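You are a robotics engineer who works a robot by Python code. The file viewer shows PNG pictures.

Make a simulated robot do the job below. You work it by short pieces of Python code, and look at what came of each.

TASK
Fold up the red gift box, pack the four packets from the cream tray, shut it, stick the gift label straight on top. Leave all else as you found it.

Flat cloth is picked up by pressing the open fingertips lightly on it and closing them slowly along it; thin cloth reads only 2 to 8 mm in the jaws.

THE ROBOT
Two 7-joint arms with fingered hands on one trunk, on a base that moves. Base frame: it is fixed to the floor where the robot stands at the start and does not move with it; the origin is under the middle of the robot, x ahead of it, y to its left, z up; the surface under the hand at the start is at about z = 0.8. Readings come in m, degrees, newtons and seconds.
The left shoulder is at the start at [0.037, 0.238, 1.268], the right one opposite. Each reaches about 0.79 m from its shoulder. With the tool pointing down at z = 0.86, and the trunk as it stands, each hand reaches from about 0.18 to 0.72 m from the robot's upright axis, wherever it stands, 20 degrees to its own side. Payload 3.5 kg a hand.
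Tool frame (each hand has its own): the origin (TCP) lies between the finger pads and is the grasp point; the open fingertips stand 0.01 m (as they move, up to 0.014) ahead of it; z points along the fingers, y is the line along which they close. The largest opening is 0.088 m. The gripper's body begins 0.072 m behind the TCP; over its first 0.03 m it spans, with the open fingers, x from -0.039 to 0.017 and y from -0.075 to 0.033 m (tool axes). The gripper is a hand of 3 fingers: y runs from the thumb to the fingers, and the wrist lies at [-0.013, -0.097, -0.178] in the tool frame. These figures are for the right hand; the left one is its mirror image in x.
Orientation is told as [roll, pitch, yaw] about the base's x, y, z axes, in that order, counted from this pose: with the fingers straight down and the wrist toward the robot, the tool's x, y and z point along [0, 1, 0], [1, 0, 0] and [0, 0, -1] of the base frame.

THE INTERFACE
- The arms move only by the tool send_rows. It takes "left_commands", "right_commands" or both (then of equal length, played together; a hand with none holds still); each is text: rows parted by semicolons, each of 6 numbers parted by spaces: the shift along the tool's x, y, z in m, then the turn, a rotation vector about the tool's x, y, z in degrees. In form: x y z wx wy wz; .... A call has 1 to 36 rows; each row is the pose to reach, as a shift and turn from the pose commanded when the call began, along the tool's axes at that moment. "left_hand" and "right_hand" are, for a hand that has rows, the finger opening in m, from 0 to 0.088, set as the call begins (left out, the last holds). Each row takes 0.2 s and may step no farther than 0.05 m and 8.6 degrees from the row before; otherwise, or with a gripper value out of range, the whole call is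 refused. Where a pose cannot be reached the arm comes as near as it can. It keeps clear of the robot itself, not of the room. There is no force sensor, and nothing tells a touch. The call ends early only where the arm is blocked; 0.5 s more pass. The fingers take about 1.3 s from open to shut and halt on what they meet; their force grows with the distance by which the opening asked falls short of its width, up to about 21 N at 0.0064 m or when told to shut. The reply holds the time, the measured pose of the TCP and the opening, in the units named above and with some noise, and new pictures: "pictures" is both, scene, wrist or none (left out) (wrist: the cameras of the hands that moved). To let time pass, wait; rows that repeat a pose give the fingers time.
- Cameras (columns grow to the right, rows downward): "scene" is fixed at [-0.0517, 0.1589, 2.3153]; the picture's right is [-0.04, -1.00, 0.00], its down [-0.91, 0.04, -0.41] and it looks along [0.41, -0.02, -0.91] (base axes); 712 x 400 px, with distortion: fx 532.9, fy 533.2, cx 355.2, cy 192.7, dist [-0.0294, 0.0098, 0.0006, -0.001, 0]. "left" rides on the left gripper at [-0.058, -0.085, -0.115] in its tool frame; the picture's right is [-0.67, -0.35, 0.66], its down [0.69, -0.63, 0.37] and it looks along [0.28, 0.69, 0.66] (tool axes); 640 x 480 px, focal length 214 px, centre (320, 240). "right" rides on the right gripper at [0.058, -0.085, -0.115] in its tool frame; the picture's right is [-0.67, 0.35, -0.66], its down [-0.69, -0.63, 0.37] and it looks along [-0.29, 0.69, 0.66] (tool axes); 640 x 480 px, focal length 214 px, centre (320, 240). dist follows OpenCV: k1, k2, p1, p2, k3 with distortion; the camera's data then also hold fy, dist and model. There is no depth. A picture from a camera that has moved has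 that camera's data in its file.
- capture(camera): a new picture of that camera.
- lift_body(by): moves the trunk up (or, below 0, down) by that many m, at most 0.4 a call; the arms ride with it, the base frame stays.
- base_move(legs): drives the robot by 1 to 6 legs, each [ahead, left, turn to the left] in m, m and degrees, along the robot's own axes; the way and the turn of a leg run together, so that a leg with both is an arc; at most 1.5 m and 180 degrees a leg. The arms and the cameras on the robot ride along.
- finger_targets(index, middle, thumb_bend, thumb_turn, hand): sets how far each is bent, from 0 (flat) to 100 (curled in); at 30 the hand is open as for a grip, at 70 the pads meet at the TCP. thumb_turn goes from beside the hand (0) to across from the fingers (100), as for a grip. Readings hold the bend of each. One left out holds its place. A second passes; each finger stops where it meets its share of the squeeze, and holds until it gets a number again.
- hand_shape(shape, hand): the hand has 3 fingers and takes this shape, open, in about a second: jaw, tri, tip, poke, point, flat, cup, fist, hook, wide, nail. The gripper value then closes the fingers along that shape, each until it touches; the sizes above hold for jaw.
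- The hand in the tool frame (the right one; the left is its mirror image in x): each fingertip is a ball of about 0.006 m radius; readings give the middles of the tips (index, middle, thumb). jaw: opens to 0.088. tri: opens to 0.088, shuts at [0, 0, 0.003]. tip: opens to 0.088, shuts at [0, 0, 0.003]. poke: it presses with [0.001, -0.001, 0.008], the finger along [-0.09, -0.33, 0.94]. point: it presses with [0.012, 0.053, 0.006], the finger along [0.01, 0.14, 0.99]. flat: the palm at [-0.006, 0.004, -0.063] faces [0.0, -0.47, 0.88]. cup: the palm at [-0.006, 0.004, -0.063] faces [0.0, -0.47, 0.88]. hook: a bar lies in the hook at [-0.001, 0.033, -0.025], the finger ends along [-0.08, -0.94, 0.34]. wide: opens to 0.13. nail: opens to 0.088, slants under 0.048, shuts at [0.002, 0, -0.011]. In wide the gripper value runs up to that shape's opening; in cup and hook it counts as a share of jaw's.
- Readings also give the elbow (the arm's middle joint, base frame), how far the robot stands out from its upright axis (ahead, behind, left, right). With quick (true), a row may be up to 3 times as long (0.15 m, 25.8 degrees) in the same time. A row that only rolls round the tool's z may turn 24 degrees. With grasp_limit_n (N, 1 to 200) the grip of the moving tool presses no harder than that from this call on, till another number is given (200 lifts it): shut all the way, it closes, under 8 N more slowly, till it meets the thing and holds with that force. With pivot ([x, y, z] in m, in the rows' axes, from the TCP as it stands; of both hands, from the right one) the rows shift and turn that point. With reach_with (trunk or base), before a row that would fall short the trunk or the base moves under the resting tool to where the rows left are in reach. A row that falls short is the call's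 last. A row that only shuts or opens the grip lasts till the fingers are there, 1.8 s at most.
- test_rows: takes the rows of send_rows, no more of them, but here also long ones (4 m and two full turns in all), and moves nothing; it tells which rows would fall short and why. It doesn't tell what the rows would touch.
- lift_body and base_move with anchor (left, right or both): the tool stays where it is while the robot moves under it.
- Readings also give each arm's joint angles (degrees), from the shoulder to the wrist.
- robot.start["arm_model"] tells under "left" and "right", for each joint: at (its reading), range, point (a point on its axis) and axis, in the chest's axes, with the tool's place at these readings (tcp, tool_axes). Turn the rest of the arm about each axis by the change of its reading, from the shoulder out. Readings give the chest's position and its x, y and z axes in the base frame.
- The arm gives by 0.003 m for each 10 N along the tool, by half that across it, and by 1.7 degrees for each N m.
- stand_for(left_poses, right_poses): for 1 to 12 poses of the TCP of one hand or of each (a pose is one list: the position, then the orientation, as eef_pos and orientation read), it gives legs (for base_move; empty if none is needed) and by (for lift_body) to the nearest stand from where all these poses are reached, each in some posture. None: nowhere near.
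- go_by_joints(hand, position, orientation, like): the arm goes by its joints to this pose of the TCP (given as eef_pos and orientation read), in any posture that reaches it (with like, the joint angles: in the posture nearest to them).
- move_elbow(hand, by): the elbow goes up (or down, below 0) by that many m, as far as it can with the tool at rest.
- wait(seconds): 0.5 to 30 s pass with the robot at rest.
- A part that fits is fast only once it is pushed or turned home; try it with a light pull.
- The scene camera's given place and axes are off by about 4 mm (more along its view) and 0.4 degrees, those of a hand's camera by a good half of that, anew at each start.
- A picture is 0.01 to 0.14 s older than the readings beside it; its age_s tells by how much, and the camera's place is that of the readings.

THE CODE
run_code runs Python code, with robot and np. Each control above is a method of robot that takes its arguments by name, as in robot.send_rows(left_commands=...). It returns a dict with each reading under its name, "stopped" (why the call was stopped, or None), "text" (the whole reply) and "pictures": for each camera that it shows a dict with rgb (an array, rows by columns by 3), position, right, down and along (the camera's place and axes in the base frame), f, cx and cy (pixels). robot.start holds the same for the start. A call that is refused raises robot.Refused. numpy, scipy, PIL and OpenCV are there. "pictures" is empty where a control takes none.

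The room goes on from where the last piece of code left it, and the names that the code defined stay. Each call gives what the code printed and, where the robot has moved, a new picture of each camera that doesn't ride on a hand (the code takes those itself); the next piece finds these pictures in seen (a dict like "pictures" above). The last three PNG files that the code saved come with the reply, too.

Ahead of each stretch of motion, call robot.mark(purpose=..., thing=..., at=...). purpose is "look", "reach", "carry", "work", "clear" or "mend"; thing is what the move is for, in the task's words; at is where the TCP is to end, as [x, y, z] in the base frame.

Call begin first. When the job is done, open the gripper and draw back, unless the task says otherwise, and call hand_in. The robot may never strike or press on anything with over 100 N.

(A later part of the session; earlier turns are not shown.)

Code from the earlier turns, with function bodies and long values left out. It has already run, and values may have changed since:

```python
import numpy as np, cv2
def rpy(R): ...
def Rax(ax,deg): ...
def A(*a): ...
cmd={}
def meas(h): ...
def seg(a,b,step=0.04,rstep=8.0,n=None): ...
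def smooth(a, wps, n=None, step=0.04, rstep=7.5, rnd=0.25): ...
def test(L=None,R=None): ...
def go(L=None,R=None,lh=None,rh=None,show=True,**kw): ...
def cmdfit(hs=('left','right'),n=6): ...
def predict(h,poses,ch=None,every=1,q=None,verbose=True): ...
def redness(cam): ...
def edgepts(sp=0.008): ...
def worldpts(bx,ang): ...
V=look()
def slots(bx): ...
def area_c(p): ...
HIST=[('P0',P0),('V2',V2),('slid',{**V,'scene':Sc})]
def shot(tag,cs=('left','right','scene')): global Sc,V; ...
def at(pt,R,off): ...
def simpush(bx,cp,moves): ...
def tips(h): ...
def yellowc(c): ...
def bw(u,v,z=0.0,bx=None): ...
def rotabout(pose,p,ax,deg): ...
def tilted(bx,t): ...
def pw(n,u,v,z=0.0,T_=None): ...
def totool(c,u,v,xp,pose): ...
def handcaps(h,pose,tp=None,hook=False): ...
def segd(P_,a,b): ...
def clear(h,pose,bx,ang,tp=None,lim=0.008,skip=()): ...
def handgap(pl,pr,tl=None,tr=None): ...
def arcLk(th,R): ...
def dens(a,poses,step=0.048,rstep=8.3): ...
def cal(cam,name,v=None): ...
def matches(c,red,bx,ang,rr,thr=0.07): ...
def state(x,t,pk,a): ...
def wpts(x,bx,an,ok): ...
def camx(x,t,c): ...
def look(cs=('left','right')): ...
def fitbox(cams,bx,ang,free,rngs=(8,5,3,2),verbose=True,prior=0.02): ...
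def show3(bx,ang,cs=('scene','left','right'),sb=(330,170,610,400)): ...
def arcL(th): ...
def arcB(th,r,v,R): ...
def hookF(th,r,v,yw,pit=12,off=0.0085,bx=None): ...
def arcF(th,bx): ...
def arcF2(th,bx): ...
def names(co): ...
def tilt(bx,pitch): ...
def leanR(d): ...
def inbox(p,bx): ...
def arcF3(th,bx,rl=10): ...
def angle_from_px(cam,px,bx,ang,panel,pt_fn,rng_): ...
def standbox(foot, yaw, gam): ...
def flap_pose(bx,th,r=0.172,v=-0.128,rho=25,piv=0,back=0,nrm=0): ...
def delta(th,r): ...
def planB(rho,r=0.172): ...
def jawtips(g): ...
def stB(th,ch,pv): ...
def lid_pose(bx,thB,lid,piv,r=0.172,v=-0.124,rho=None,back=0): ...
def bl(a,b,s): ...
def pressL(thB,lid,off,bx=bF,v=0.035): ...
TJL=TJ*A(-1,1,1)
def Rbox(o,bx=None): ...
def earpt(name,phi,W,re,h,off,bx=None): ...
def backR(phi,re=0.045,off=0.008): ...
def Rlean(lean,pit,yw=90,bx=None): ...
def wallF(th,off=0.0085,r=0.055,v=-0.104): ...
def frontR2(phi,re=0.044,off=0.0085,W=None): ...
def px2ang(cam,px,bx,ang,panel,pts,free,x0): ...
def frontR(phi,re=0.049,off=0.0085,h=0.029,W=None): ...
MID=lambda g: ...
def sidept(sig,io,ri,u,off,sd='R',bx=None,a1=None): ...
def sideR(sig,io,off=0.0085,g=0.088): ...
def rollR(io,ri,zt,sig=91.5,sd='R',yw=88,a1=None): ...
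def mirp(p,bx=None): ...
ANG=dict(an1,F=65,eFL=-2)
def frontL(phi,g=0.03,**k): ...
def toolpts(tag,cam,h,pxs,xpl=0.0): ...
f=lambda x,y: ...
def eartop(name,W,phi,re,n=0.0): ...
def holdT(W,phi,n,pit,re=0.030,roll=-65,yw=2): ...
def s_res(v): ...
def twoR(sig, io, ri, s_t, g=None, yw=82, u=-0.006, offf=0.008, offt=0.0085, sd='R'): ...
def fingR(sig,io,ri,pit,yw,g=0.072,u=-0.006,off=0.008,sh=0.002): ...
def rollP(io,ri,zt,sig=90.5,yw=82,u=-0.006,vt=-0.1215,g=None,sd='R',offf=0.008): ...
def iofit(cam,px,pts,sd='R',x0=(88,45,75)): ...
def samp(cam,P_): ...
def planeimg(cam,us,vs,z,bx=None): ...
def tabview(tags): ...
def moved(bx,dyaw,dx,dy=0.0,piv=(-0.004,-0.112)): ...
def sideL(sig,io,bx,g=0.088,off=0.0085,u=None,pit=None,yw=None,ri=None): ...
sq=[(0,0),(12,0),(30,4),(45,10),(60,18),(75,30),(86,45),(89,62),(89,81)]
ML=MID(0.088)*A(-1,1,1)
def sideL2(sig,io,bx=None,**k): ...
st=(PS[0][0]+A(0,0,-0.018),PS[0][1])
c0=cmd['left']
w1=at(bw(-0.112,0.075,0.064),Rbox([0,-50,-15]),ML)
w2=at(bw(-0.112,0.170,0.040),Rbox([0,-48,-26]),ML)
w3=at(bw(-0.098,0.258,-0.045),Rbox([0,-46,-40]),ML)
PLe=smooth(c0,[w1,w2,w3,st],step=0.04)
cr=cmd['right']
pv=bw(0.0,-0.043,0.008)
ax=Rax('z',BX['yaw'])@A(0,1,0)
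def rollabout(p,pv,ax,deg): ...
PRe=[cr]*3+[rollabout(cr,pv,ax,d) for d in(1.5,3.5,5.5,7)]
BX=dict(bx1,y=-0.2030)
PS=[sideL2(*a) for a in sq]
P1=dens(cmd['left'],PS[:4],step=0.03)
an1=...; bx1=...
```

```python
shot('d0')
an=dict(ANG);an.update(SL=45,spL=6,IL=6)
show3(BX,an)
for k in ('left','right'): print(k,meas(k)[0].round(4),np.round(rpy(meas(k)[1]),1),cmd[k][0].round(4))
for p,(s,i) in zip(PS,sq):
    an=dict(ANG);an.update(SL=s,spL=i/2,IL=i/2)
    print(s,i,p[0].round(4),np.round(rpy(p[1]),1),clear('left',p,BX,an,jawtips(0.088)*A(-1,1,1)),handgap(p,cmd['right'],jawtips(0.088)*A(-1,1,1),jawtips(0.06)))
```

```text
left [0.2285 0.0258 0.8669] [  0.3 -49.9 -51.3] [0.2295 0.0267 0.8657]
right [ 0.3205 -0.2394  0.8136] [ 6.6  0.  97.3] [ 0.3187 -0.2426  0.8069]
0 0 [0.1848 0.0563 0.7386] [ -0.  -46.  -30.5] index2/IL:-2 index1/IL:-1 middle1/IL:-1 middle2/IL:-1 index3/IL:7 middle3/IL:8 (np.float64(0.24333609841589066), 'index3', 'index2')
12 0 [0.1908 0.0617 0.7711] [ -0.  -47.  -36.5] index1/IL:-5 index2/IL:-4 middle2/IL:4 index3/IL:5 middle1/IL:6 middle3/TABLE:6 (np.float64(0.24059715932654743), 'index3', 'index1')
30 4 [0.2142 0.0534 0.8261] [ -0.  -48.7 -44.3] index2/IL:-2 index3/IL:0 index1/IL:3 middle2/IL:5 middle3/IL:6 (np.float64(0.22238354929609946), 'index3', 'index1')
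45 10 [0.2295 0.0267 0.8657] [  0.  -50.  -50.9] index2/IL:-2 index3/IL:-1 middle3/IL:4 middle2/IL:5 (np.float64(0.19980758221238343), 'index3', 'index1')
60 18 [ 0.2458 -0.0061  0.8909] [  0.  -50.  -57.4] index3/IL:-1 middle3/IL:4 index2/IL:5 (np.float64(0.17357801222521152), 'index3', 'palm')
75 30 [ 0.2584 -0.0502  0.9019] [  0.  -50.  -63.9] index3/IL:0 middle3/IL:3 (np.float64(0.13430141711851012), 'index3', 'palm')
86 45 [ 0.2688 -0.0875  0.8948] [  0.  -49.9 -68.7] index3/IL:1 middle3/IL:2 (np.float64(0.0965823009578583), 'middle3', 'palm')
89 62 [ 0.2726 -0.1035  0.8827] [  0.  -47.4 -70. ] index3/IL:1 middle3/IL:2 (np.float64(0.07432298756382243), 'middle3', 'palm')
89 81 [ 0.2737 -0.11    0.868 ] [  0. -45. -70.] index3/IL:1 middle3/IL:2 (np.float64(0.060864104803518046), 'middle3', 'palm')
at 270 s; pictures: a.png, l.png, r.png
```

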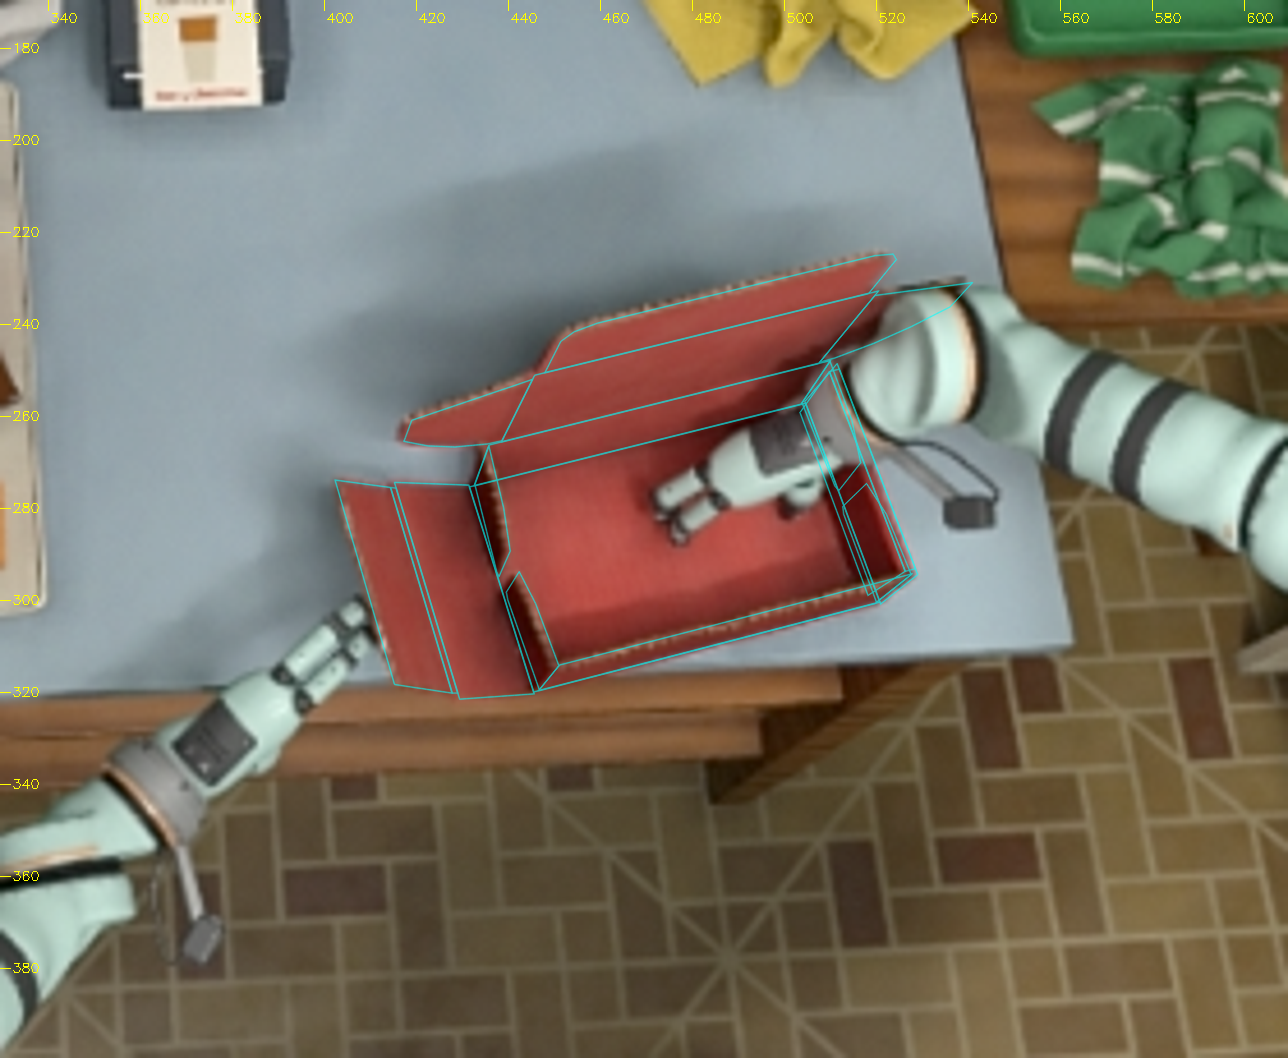

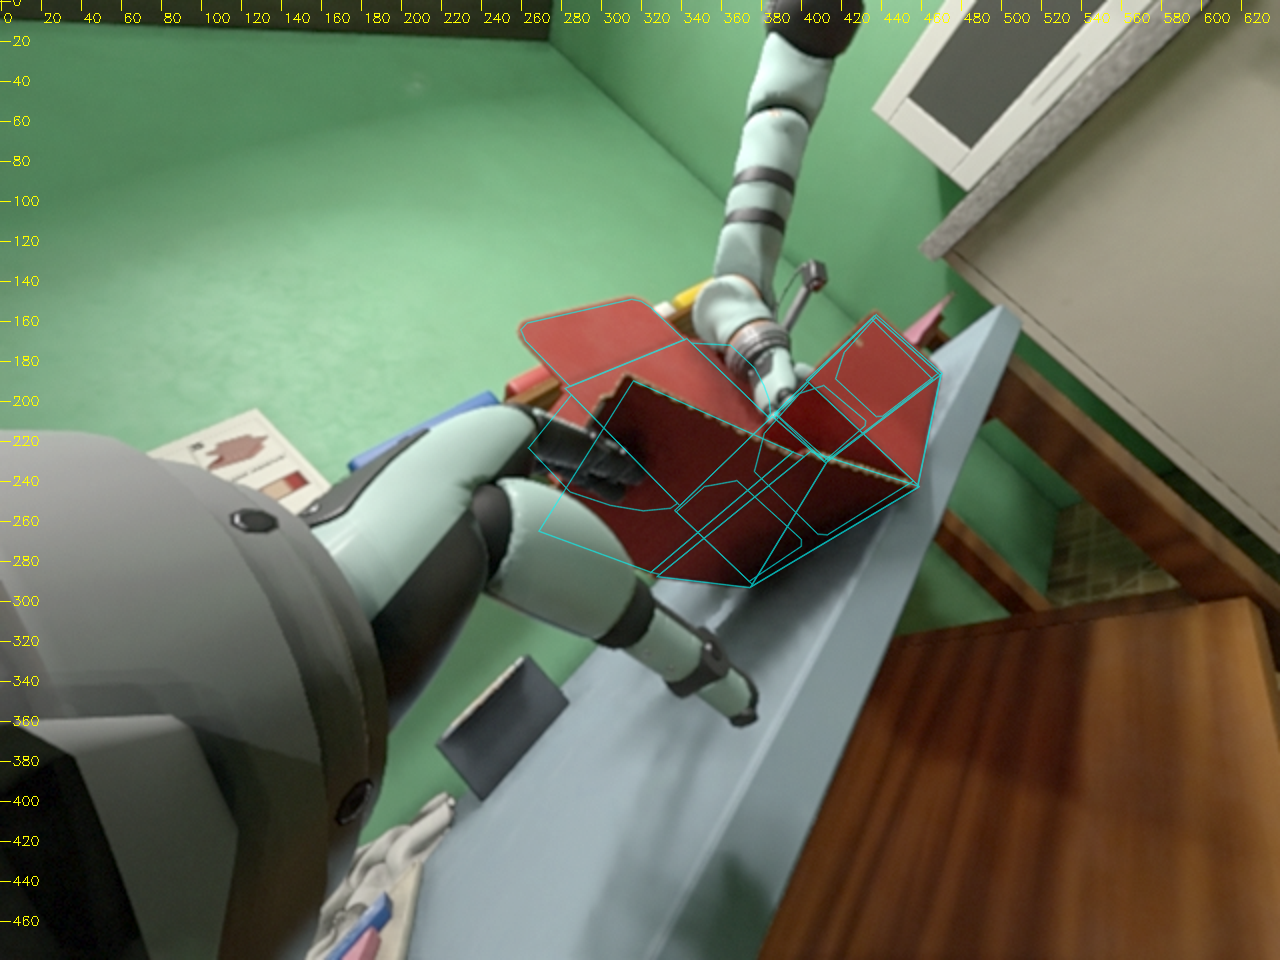

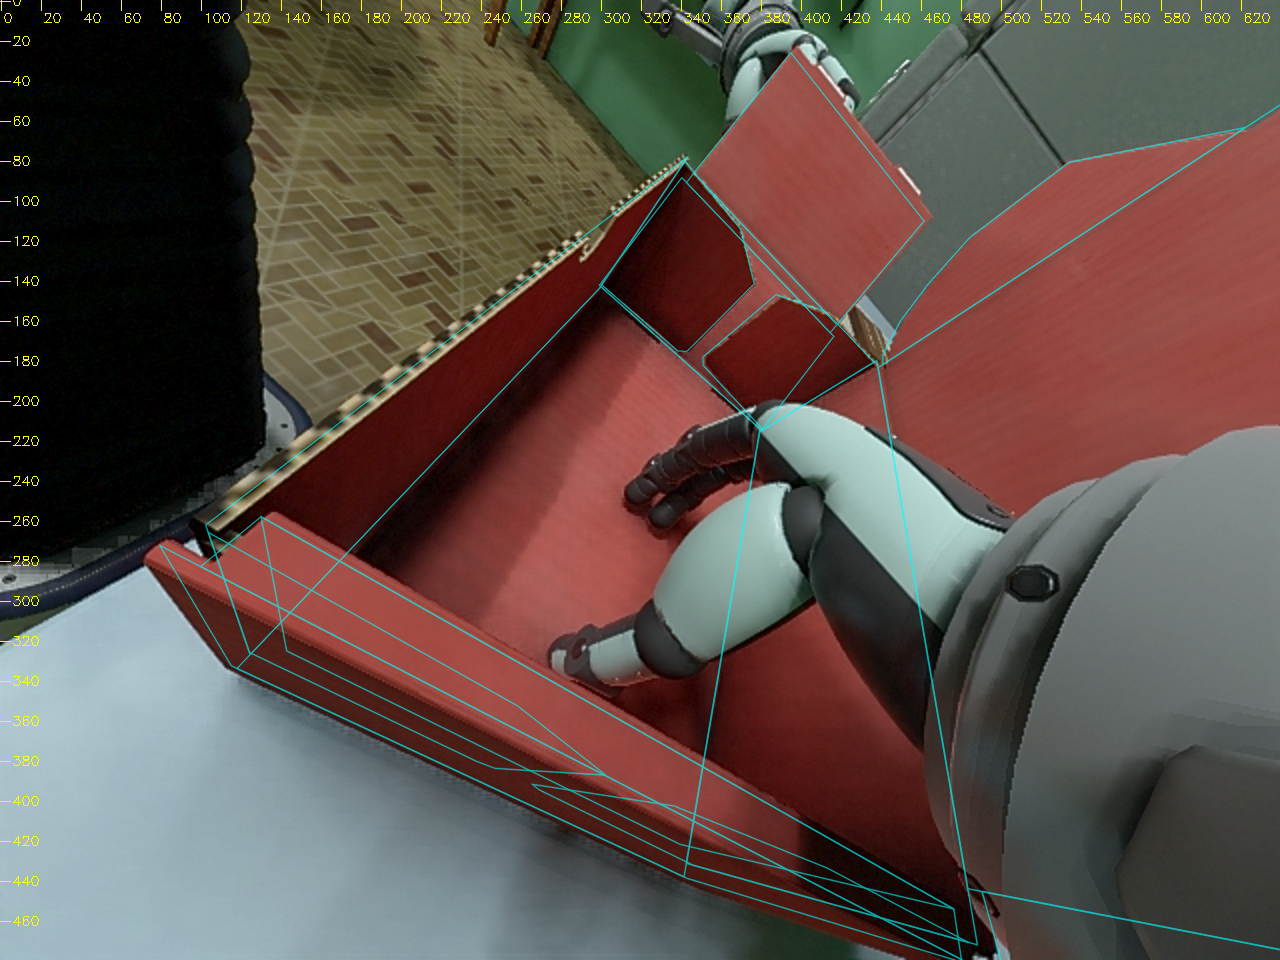

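```python
robot.mark(purpose='work',thing='left side wall of the red gift box',at=[float(q) for q in PS[6][0]])
Lp=dens(cmd['left'],PS[4:7],0.03)
print(len(Lp))
go(L=Lp)
shot('d1')
an=dict(ANG);an.update(SL=86,spL=22,IL=23)
b1,a1=fitbox([V['scene'],V['right'],V['left']],BX,an,['x','y','yaw','SL','spL','IL','lid','B'])
show3(b1,a1)
```

```text
6
t 271.8 stopped None
left [ 0.2703 -0.0866  0.8948] [  0.3 -50.2 -69. ] err mm [1.5 0.9 0. ] 0.4deg gap 0.0856 [30.0, 31.0, 10.0, 98.0] q [53.0, 72.6, -73.2, 104.1, 18.3, 37.4, 28.5] elb [0.0157, 0.2656, 1.0734]
right [ 0.3203 -0.2393  0.8136] [ 6.6  0.  97.3] err mm [1.6 3.3 6.7] 0.7deg gap 0.0593 [44.0, 46.0, 42.0, 99.0] q [96.1, 29.6, -110.7, 62.0, -37.5, 54.7, 86.7] elb [0.1725, -0.4925, 1.137]
  | left joints allow a turn about the tool's z of: [230.0, -140.0]
fit {'x': 0.3078, 'y': -0.2039, 'z': 0.8017, 'yaw': 11.8} {'B': 84.8, 'lid': 5.7, 'F': 90.0, 'eBR': 90.0, 'eFR': 90.0, 'eBL': 86.0, 'eFL': 88.0, 'SR': 90.0, 'spR': 90.0, 'IR': 90.0, 'SL': 86.5, 'spL': 40.5, 'IL': -3.6} n [184, 64, 149] med 0.41
at 272 s; pictures: scene, a.png, l.png, r.png
```

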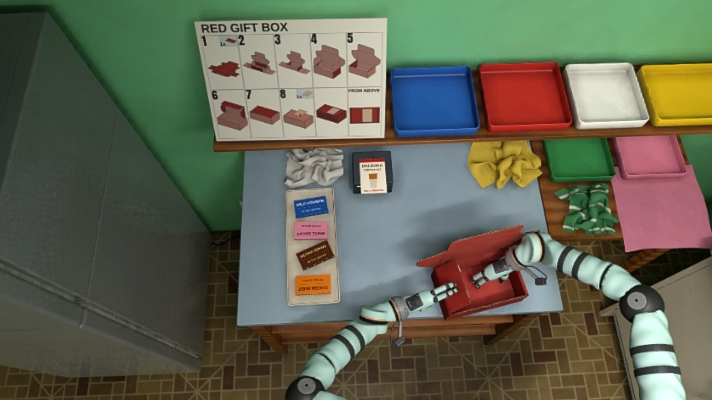

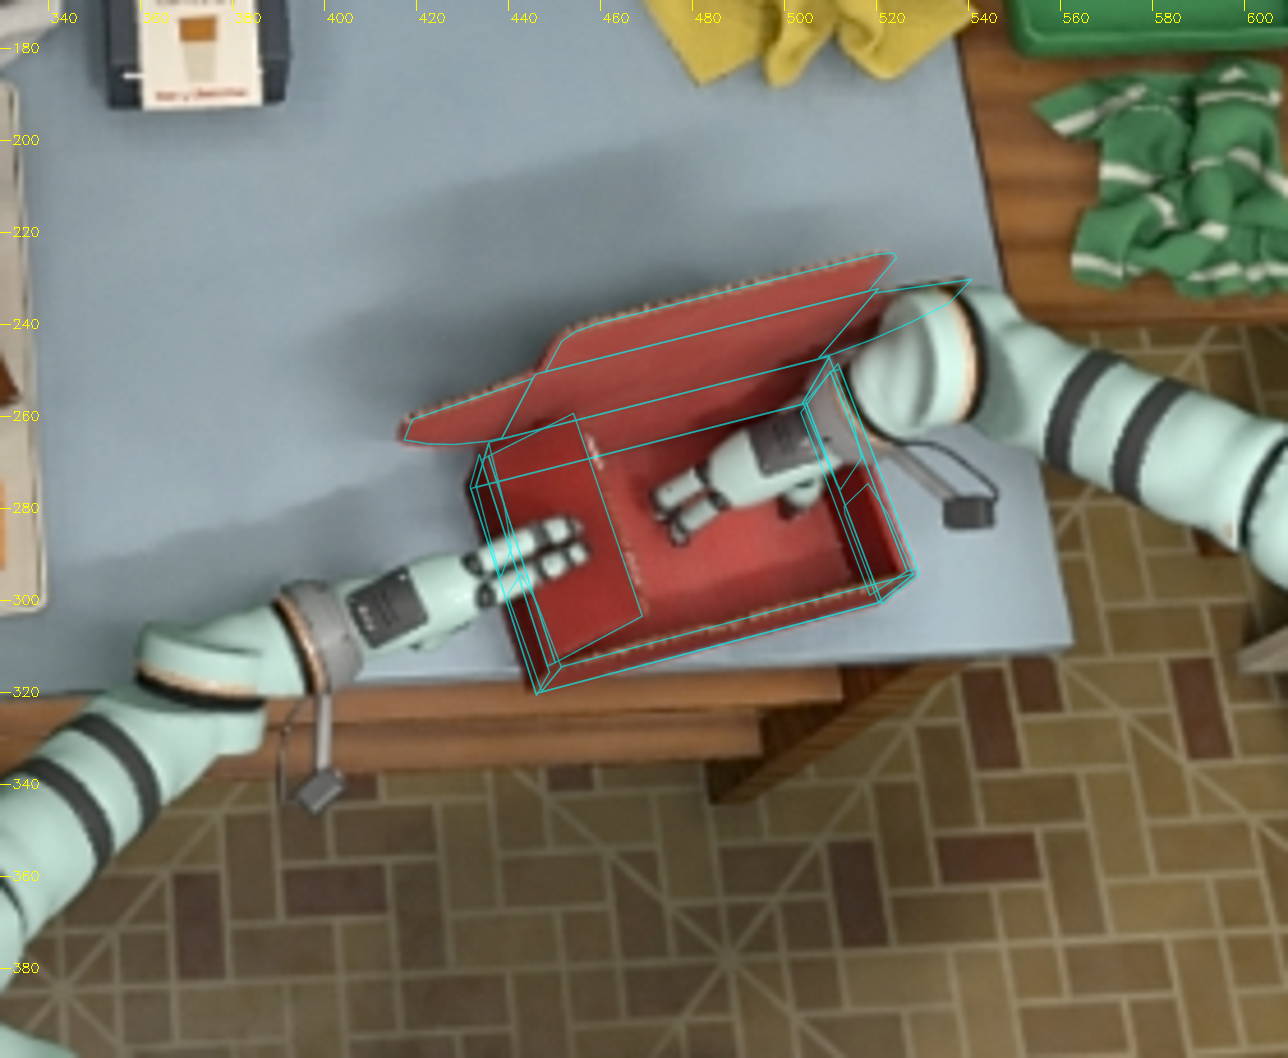

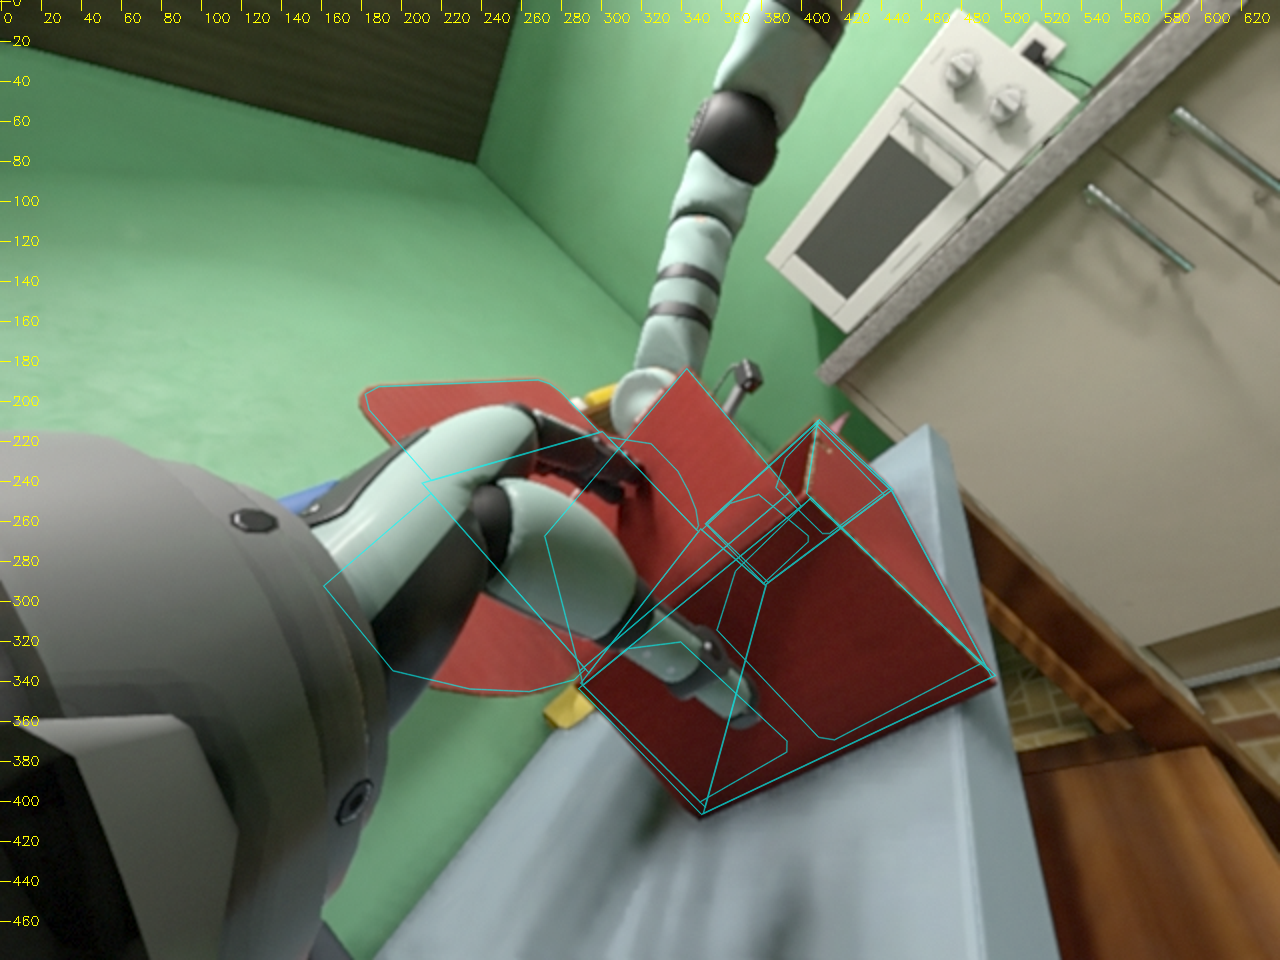

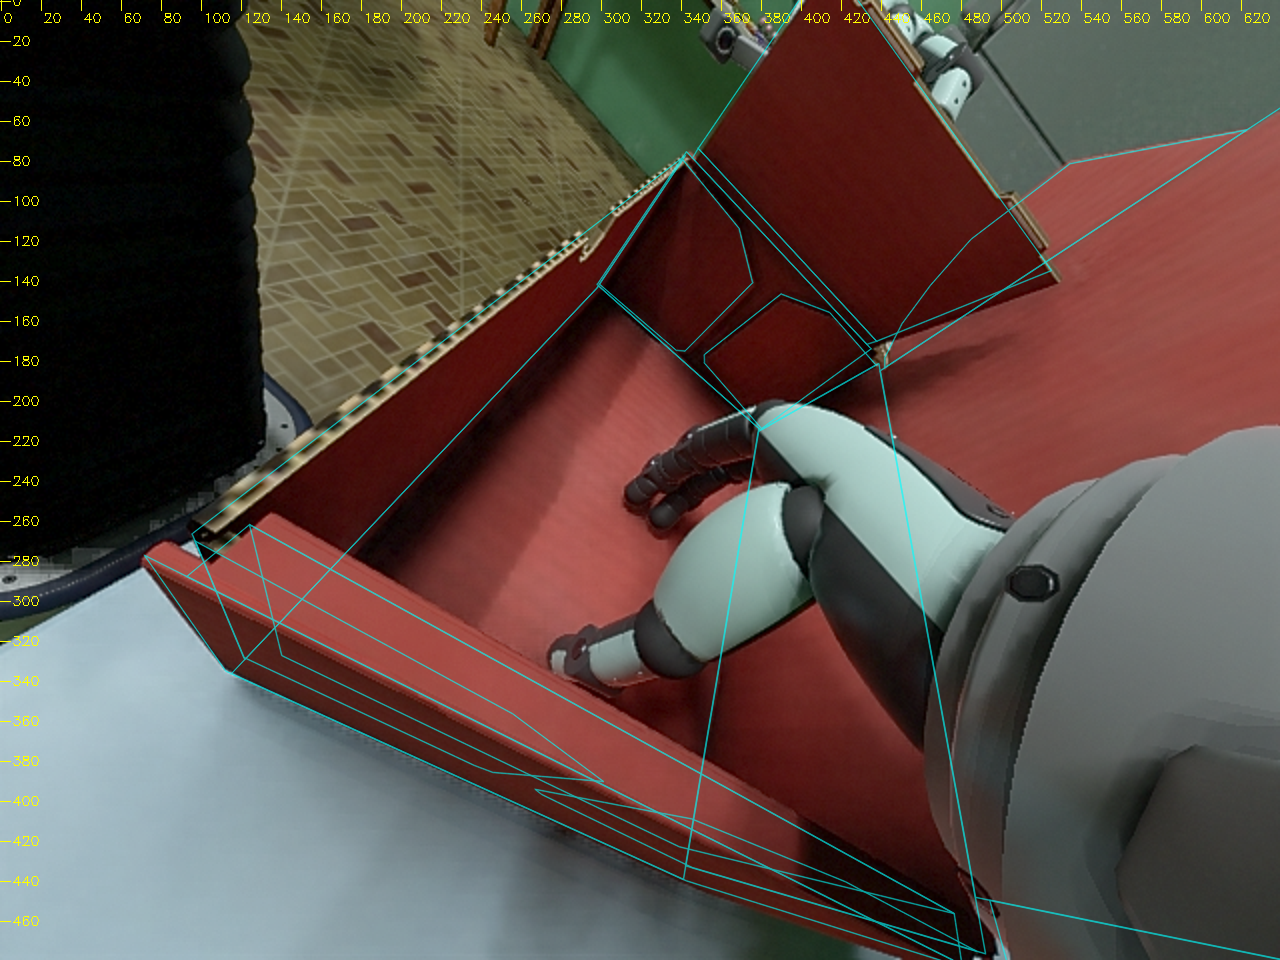

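```python
BX.update(x=0.308,y=-0.2035,yaw=11.7)
for (s,i) in sq[6:]:
    p=sideL2(s,i);tp=jawtips(0.088)*A(-1,1,1)
    print(s,i,[inbox(p[0]+p[1]@t,BX).round(4) for t in tp])
RP=[]
for io,ri,zt in [(75,.052,.043),(90,.0505,.041),(100,.05,.04),(110,.049,.038),(120,.048,.037),(135,.047,.036),(143,.046,.035),(155,.045,.034),(170,.045,.034)]:
    p,g,pit,tp=rollP(io,ri,zt,vt=0.123,sd='L');RP.append((io,p,g,pit,tp))
    an=dict(ANG);an.update(SL=90,spL=min(90,io),IL=io-min(90,io))
    print(io,round(g,4),round(pit,1),inbox(p[0],BX).round(4),[inbox(p[0]+p[1]@t,BX).round(4) for t in tp],clear('left',p,BX,an,tp),round(handgap(p,cmd['right'],tp,jawtips(0.06))[0],3))
print([ (e[0]) for e in HIST[-40:]])
```

```text
86 45 [array([-0.0149,  0.0869,  0.13  ]), array([-0.0011,  0.0893,  0.13  ]), array([-0.0209,  0.1513,  0.0535])]
89 62 [array([-0.0149,  0.069 ,  0.1164]), array([-0.0011,  0.071 ,  0.1164]), array([-0.0199,  0.1367,  0.0428])]
89 81 [array([-0.0149,  0.061 ,  0.1002]), array([-0.0011,  0.063 ,  0.1002]), array([-0.0204,  0.1316,  0.0295])]
75 0.0757 -44.0 [-0.0107  0.0938  0.0756] [array([-0.011 ,  0.0598,  0.1039]), array([0.0029, 0.0617, 0.1039]), array([-0.0148,  0.123 ,  0.043 ])] thumb3/SL:2 thumb3/eFL:3 index3/IL:4 middle3/IL:5 0.06
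90 0.0703 -36.6 [-0.0109  0.0924  0.0683] [array([-0.011 ,  0.0569,  0.0901]), array([0.0029, 0.0589, 0.0901]), array([-0.0152,  0.123 ,  0.041 ])] thumb3/SL:2 thumb3/eFL:3 index3/IL:5 middle3/IL:5 0.053
100 0.066 -31.6 [-0.0109  0.0921  0.0637] [array([-0.011 ,  0.0565,  0.0809]), array([0.0029, 0.0584, 0.0809]), array([-0.0152,  0.123 ,  0.04  ])] thumb3/SL:2 thumb3/eFL:3 middle3/IL:4 index3/IL:5 0.05
110 0.0612 -27.7 [-0.0108  0.0928  0.0588] [array([-0.011 ,  0.0581,  0.072 ]), array([0.0029, 0.06  , 0.072 ]), array([-0.015,  0.123,  0.038])] thumb3/SL:2 middle3/IL:3 thumb3/eFL:3 index3/IL:4 0.048
120 0.0554 -23.4 [-0.0106  0.0942  0.0547] [array([-0.011 ,  0.061 ,  0.0637]), array([0.0029, 0.063 , 0.0637]), array([-0.0146,  0.123 ,  0.037 ])] thumb3/SL:2 middle3/IL:3 thumb3/eFL:3 index3/IL:4 0.048
135 0.0458 -16.6 [-0.0101  0.0971  0.0495] [array([-0.011 ,  0.0674,  0.0525]), array([0.0029, 0.0694, 0.0525]), array([-0.0137,  0.123 ,  0.036 ])] middle3/IL:1 thumb3/SL:2 index3/IL:3 thumb3/eFL:3 0.051
143 0.0402 -14.2 [-0.0097  0.0994  0.0472] [array([-0.011 ,  0.0721,  0.0478]), array([0.0029, 0.0741, 0.0478]), array([-0.013,  0.123,  0.035])] middle3/IL:1 thumb3/SL:2 index3/IL:3 thumb3/eFL:3 0.054
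155 0.0316 -10.2 [-0.0091  0.1027  0.0431] [array([-0.011 ,  0.0798,  0.0417]), array([0.0029, 0.0818, 0.0417]), array([-0.012,  0.123,  0.034])] middle3/IL:0 index3/IL:2 thumb3/SL:2 thumb3/eFL:3 0.057
170 0.0203 -2.6 [-0.0083  0.1072  0.0392] [array([-0.011 ,  0.0903,  0.0354]), array([0.0029, 0.0923, 0.0354]), array([-0.0105,  0.123 ,  0.034 ])] middle3/IL:0 index3/IL:2 thumb3/SL:2 thumb3/eFL:3 middle2/IL:7 thumb1/SL:8 thumb1/spL:8 0.062
['side5', 'c0', 'c1', 'c2', 'c3', 'c4', 'c5', 'c6', 'c7', 'c8', 'c9', 'c10', 'c11', 'c12', 'c13', 'c14', 'c15', 'c16', 'c17', 'c18', 'c19', 'c20', 'c21', 'c22', 'c23', 'c24', 'c25', 'c26', 'c27', 'c28', 'c29', 'c30', 'c31', 'c32', 'c33', 'c34', 'c35', 'c36', 'd0', 'd1']
at 272 s; pictures: none, as the robot has not moved
```

```python
pR=cmd['right'];print(np.round(rpy(pR[1]),1))
pv=pR[0]+pR[1]@A(0,0,0.003)
c1=rollabout(pR,pv,pR[1][:,1],6);c2=rollabout(pR,pv,pR[1][:,1],-6)
pR2=min((c1,c2),key=lambda p:p[1][2,2]);print(np.round(rpy(pR2[1]),1),pR2[0])
p62=sideL2(89,60,g=0.072)
way=[p62]+[rollP(io,ri,zt,vt=0.123,sd='L',g=0.072)[0] for io,ri,zt in [(75,.052,.043),(90,.0505,.041)]]
Lp=dens(cmd['left'],way,0.025,6)
Rp=seg(pR,pR2,0.03,2)
print(len(Lp),len(Rp),test(Lp,None))
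robot.mark(purpose='work',thing='left inner wall of the red gift box',at=[float(q) for q in way[-1][0]])
go(L=Lp,R=Rp,lh=0.072)
shot('d2')
an=dict(a1);an.update(SL=89,spL=60,IL=28,B=88)
b1,a1=fitbox([V['scene'],V['right'],V['left']],BX,an,['x','y','yaw','SL','spL','IL','lid','B'])
show3(b1,a1)
```

```text
[ 7.   0.6 97. ]
[ 1.   0.6 97. ] [ 0.3183 -0.2426  0.8069]
4 3 every row is in reach
left fingertips at the last pose, as now bent (base frame): [[0.288, -0.156, 0.899], [0.302, -0.151, 0.897], [0.265, -0.079, 0.84]]
t 273.1 stopped None
left [ 0.2784 -0.1173  0.8716] [  0.2 -36.8 -70.4] err mm [-0.5 -1.3  1.2] 0.2deg gap 0.0723 [36.0, 38.0, 38.0, 98.0] q [67.3, 69.1, -85.6, 104.1, 15.2, 23.2, 42.7] elb [0.057, 0.2401, 1.1017]
right [ 0.3181 -0.242   0.8119] [ 0.9  0.1 97.1] err mm [-0.2  0.6  5. ] 0.5deg gap 0.0588 [43.0, 45.0, 43.0, 99.0] q [97.2, 32.8, -111.1, 69.9, -38.1, 44.4, 90.1] elb [0.1688, -0.5058, 1.1431]
  | left joints allow a turn about the tool's z of: [240.0, -140.0] / right joints allow a turn about the tool's z of: [90.0, -40.0]
fit {'x': 0.3079, 'y': -0.2041, 'z': 0.8017, 'yaw': 11.7} {'B': 85.2, 'lid': 5.4, 'F': 90.0, 'eBR': 90.0, 'eFR': 90.0, 'eBL': 86.0, 'eFL': 88.0, 'SR': 90.0, 'spR': 90.0, 'IR': 90.0, 'SL': 84.6, 'spL': 77.6, 'IL': 41.4} n [191, 105, 135] med 0.40
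at 273 s; pictures: scene, a.png, l.png, r.png
```

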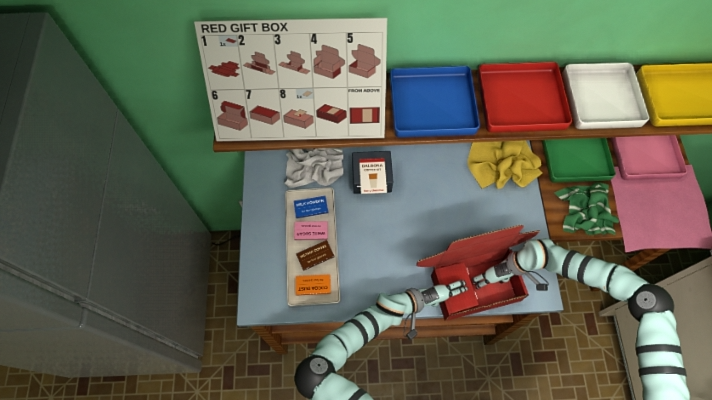

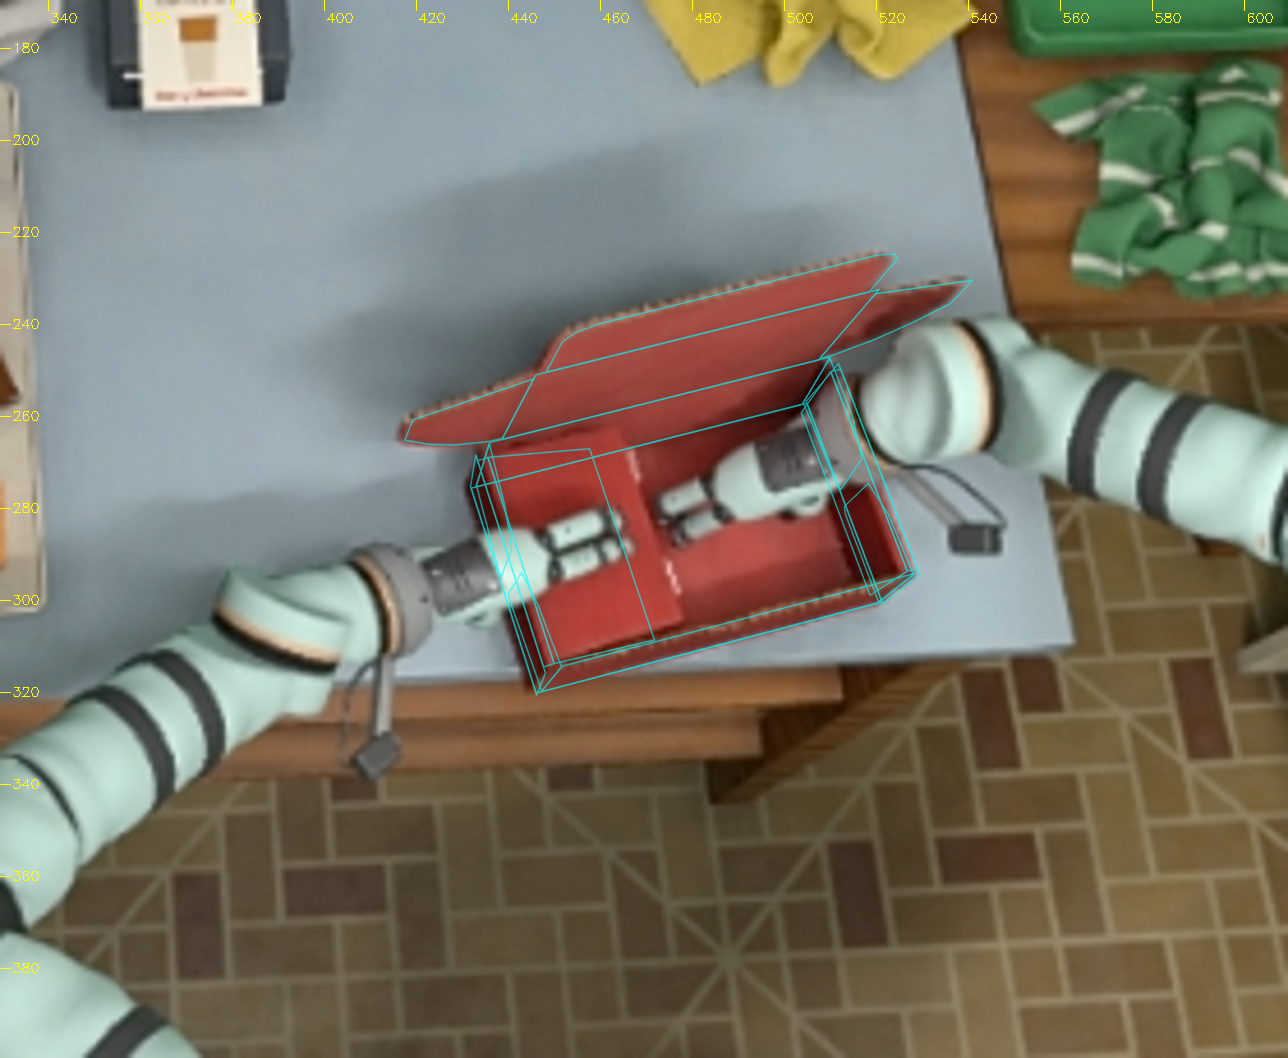

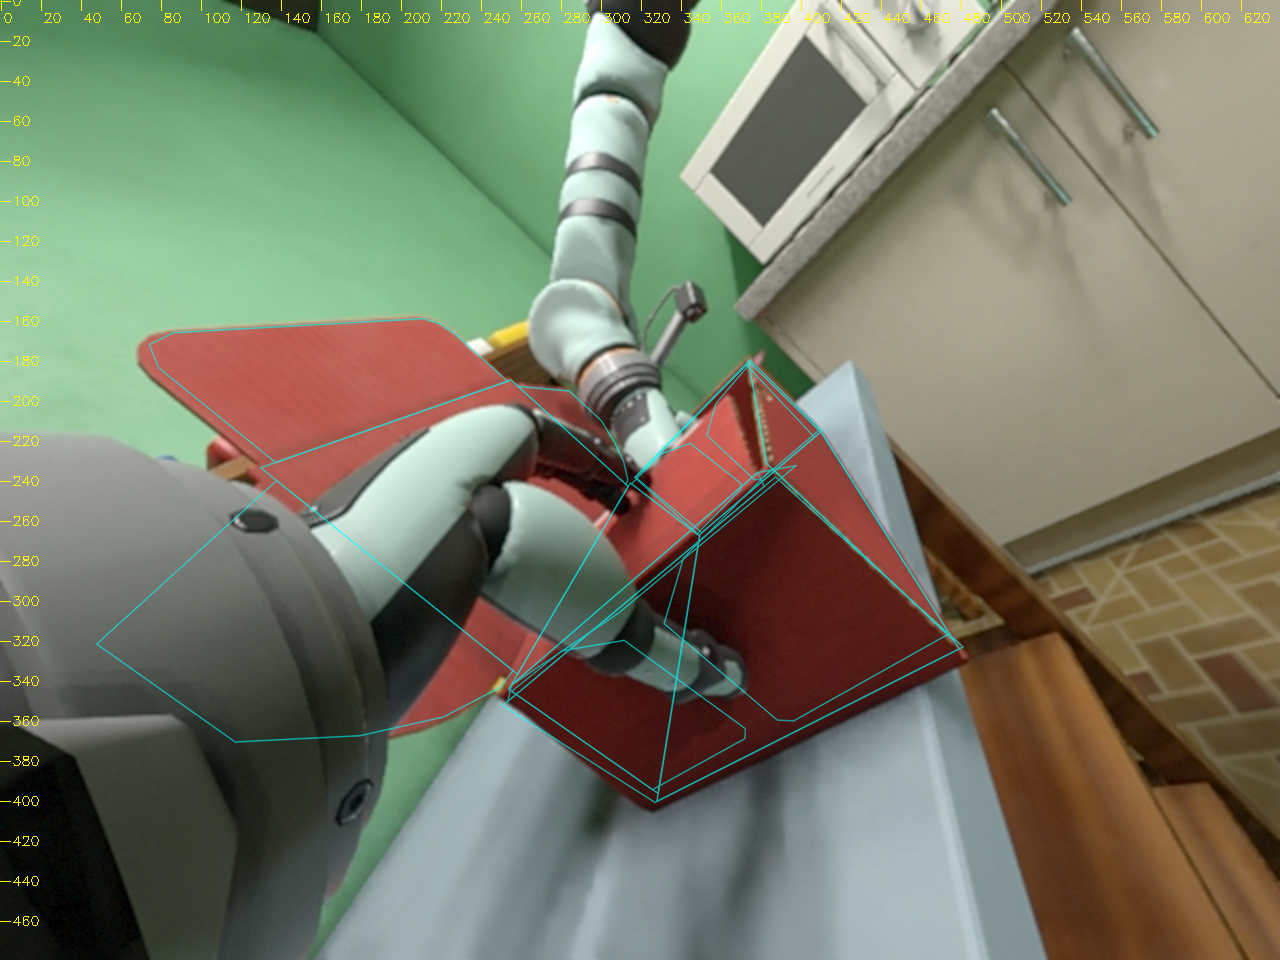

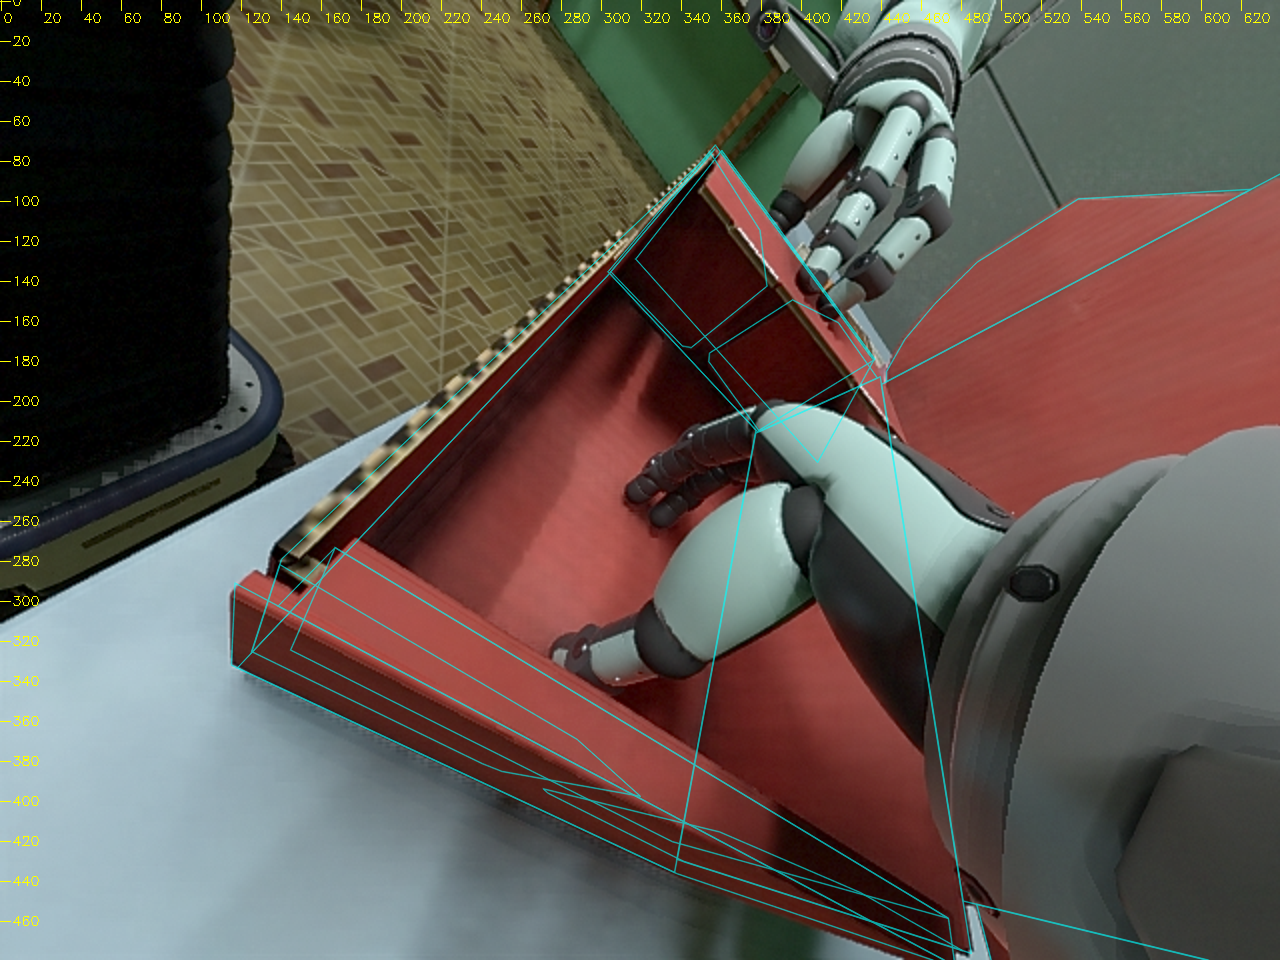

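```python
way=[rollP(io,ri,zt,vt=0.123,sd='L')[0] for io,ri,zt in [(100,.05,.04),(110,.049,.038),(120,.048,.037),(128,.0475,.0365),(135,.047,.036)]]
Lp=dens(cmd['left'],way,0.025,8)
print(len(Lp),test(Lp,None))
robot.mark(purpose='work',thing='left inner wall of the red gift box',at=[float(q) for q in way[-1][0]])
go(L=Lp,lh=0.046,grasp_limit_n=7)
shot('d3')
an=dict(ANG);an.update(SL=89,spL=80,IL=55,B=86,lid=5)
b1,a1=fitbox([V['scene'],V['right'],V['left']],BX,an,['x','y','yaw','IL','lid','B'])
show3(b1,a1)
```

```text
5 every row is in reach
left fingertips at the last pose, as now bent (base frame): [[0.288, -0.153, 0.862], [0.301, -0.146, 0.86], [0.265, -0.072, 0.837]]
t 274.7 stopped None
left [ 0.2775 -0.1108  0.8511] [  0.  -17.  -70.2] err mm [-0.9 -0.4 -0.1] 0.4deg gap 0.0545 [46.0, 44.0, 45.0, 99.0] q [94.0, 64.8, -113.3, 105.9, 13.2, 11.3, 62.6] elb [0.1009, 0.2, 1.1794]
right [ 0.3182 -0.2423  0.8119] [ 0.9  0.1 97.1] err mm [-0.1  0.3  5. ] 0.5deg gap 0.0593 [43.0, 44.0, 43.0, 99.0] q [97.3, 32.8, -111.2, 70.0, -38.1, 44.4, 90.2] elb [0.1688, -0.5058, 1.1431]
  | left joints allow a turn about the tool's z of: [260.0, -110.0]
fit {'x': 0.3081, 'y': -0.2041, 'z': 0.8017, 'yaw': 11.5} {'B': 86.6, 'lid': 3.9, 'F': 90.0, 'eBR': 90.0, 'eFR': 90.0, 'eBL': 86.0, 'eFL': 88.0, 'SR': 90.0, 'spR': 90.0, 'IR': 90.0, 'SL': 89.0, 'spL': 80.0, 'IL': 55.1} n [173, 108, 99] med 0.44
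at 275 s; pictures: scene, a.png, l.png, r.png
```

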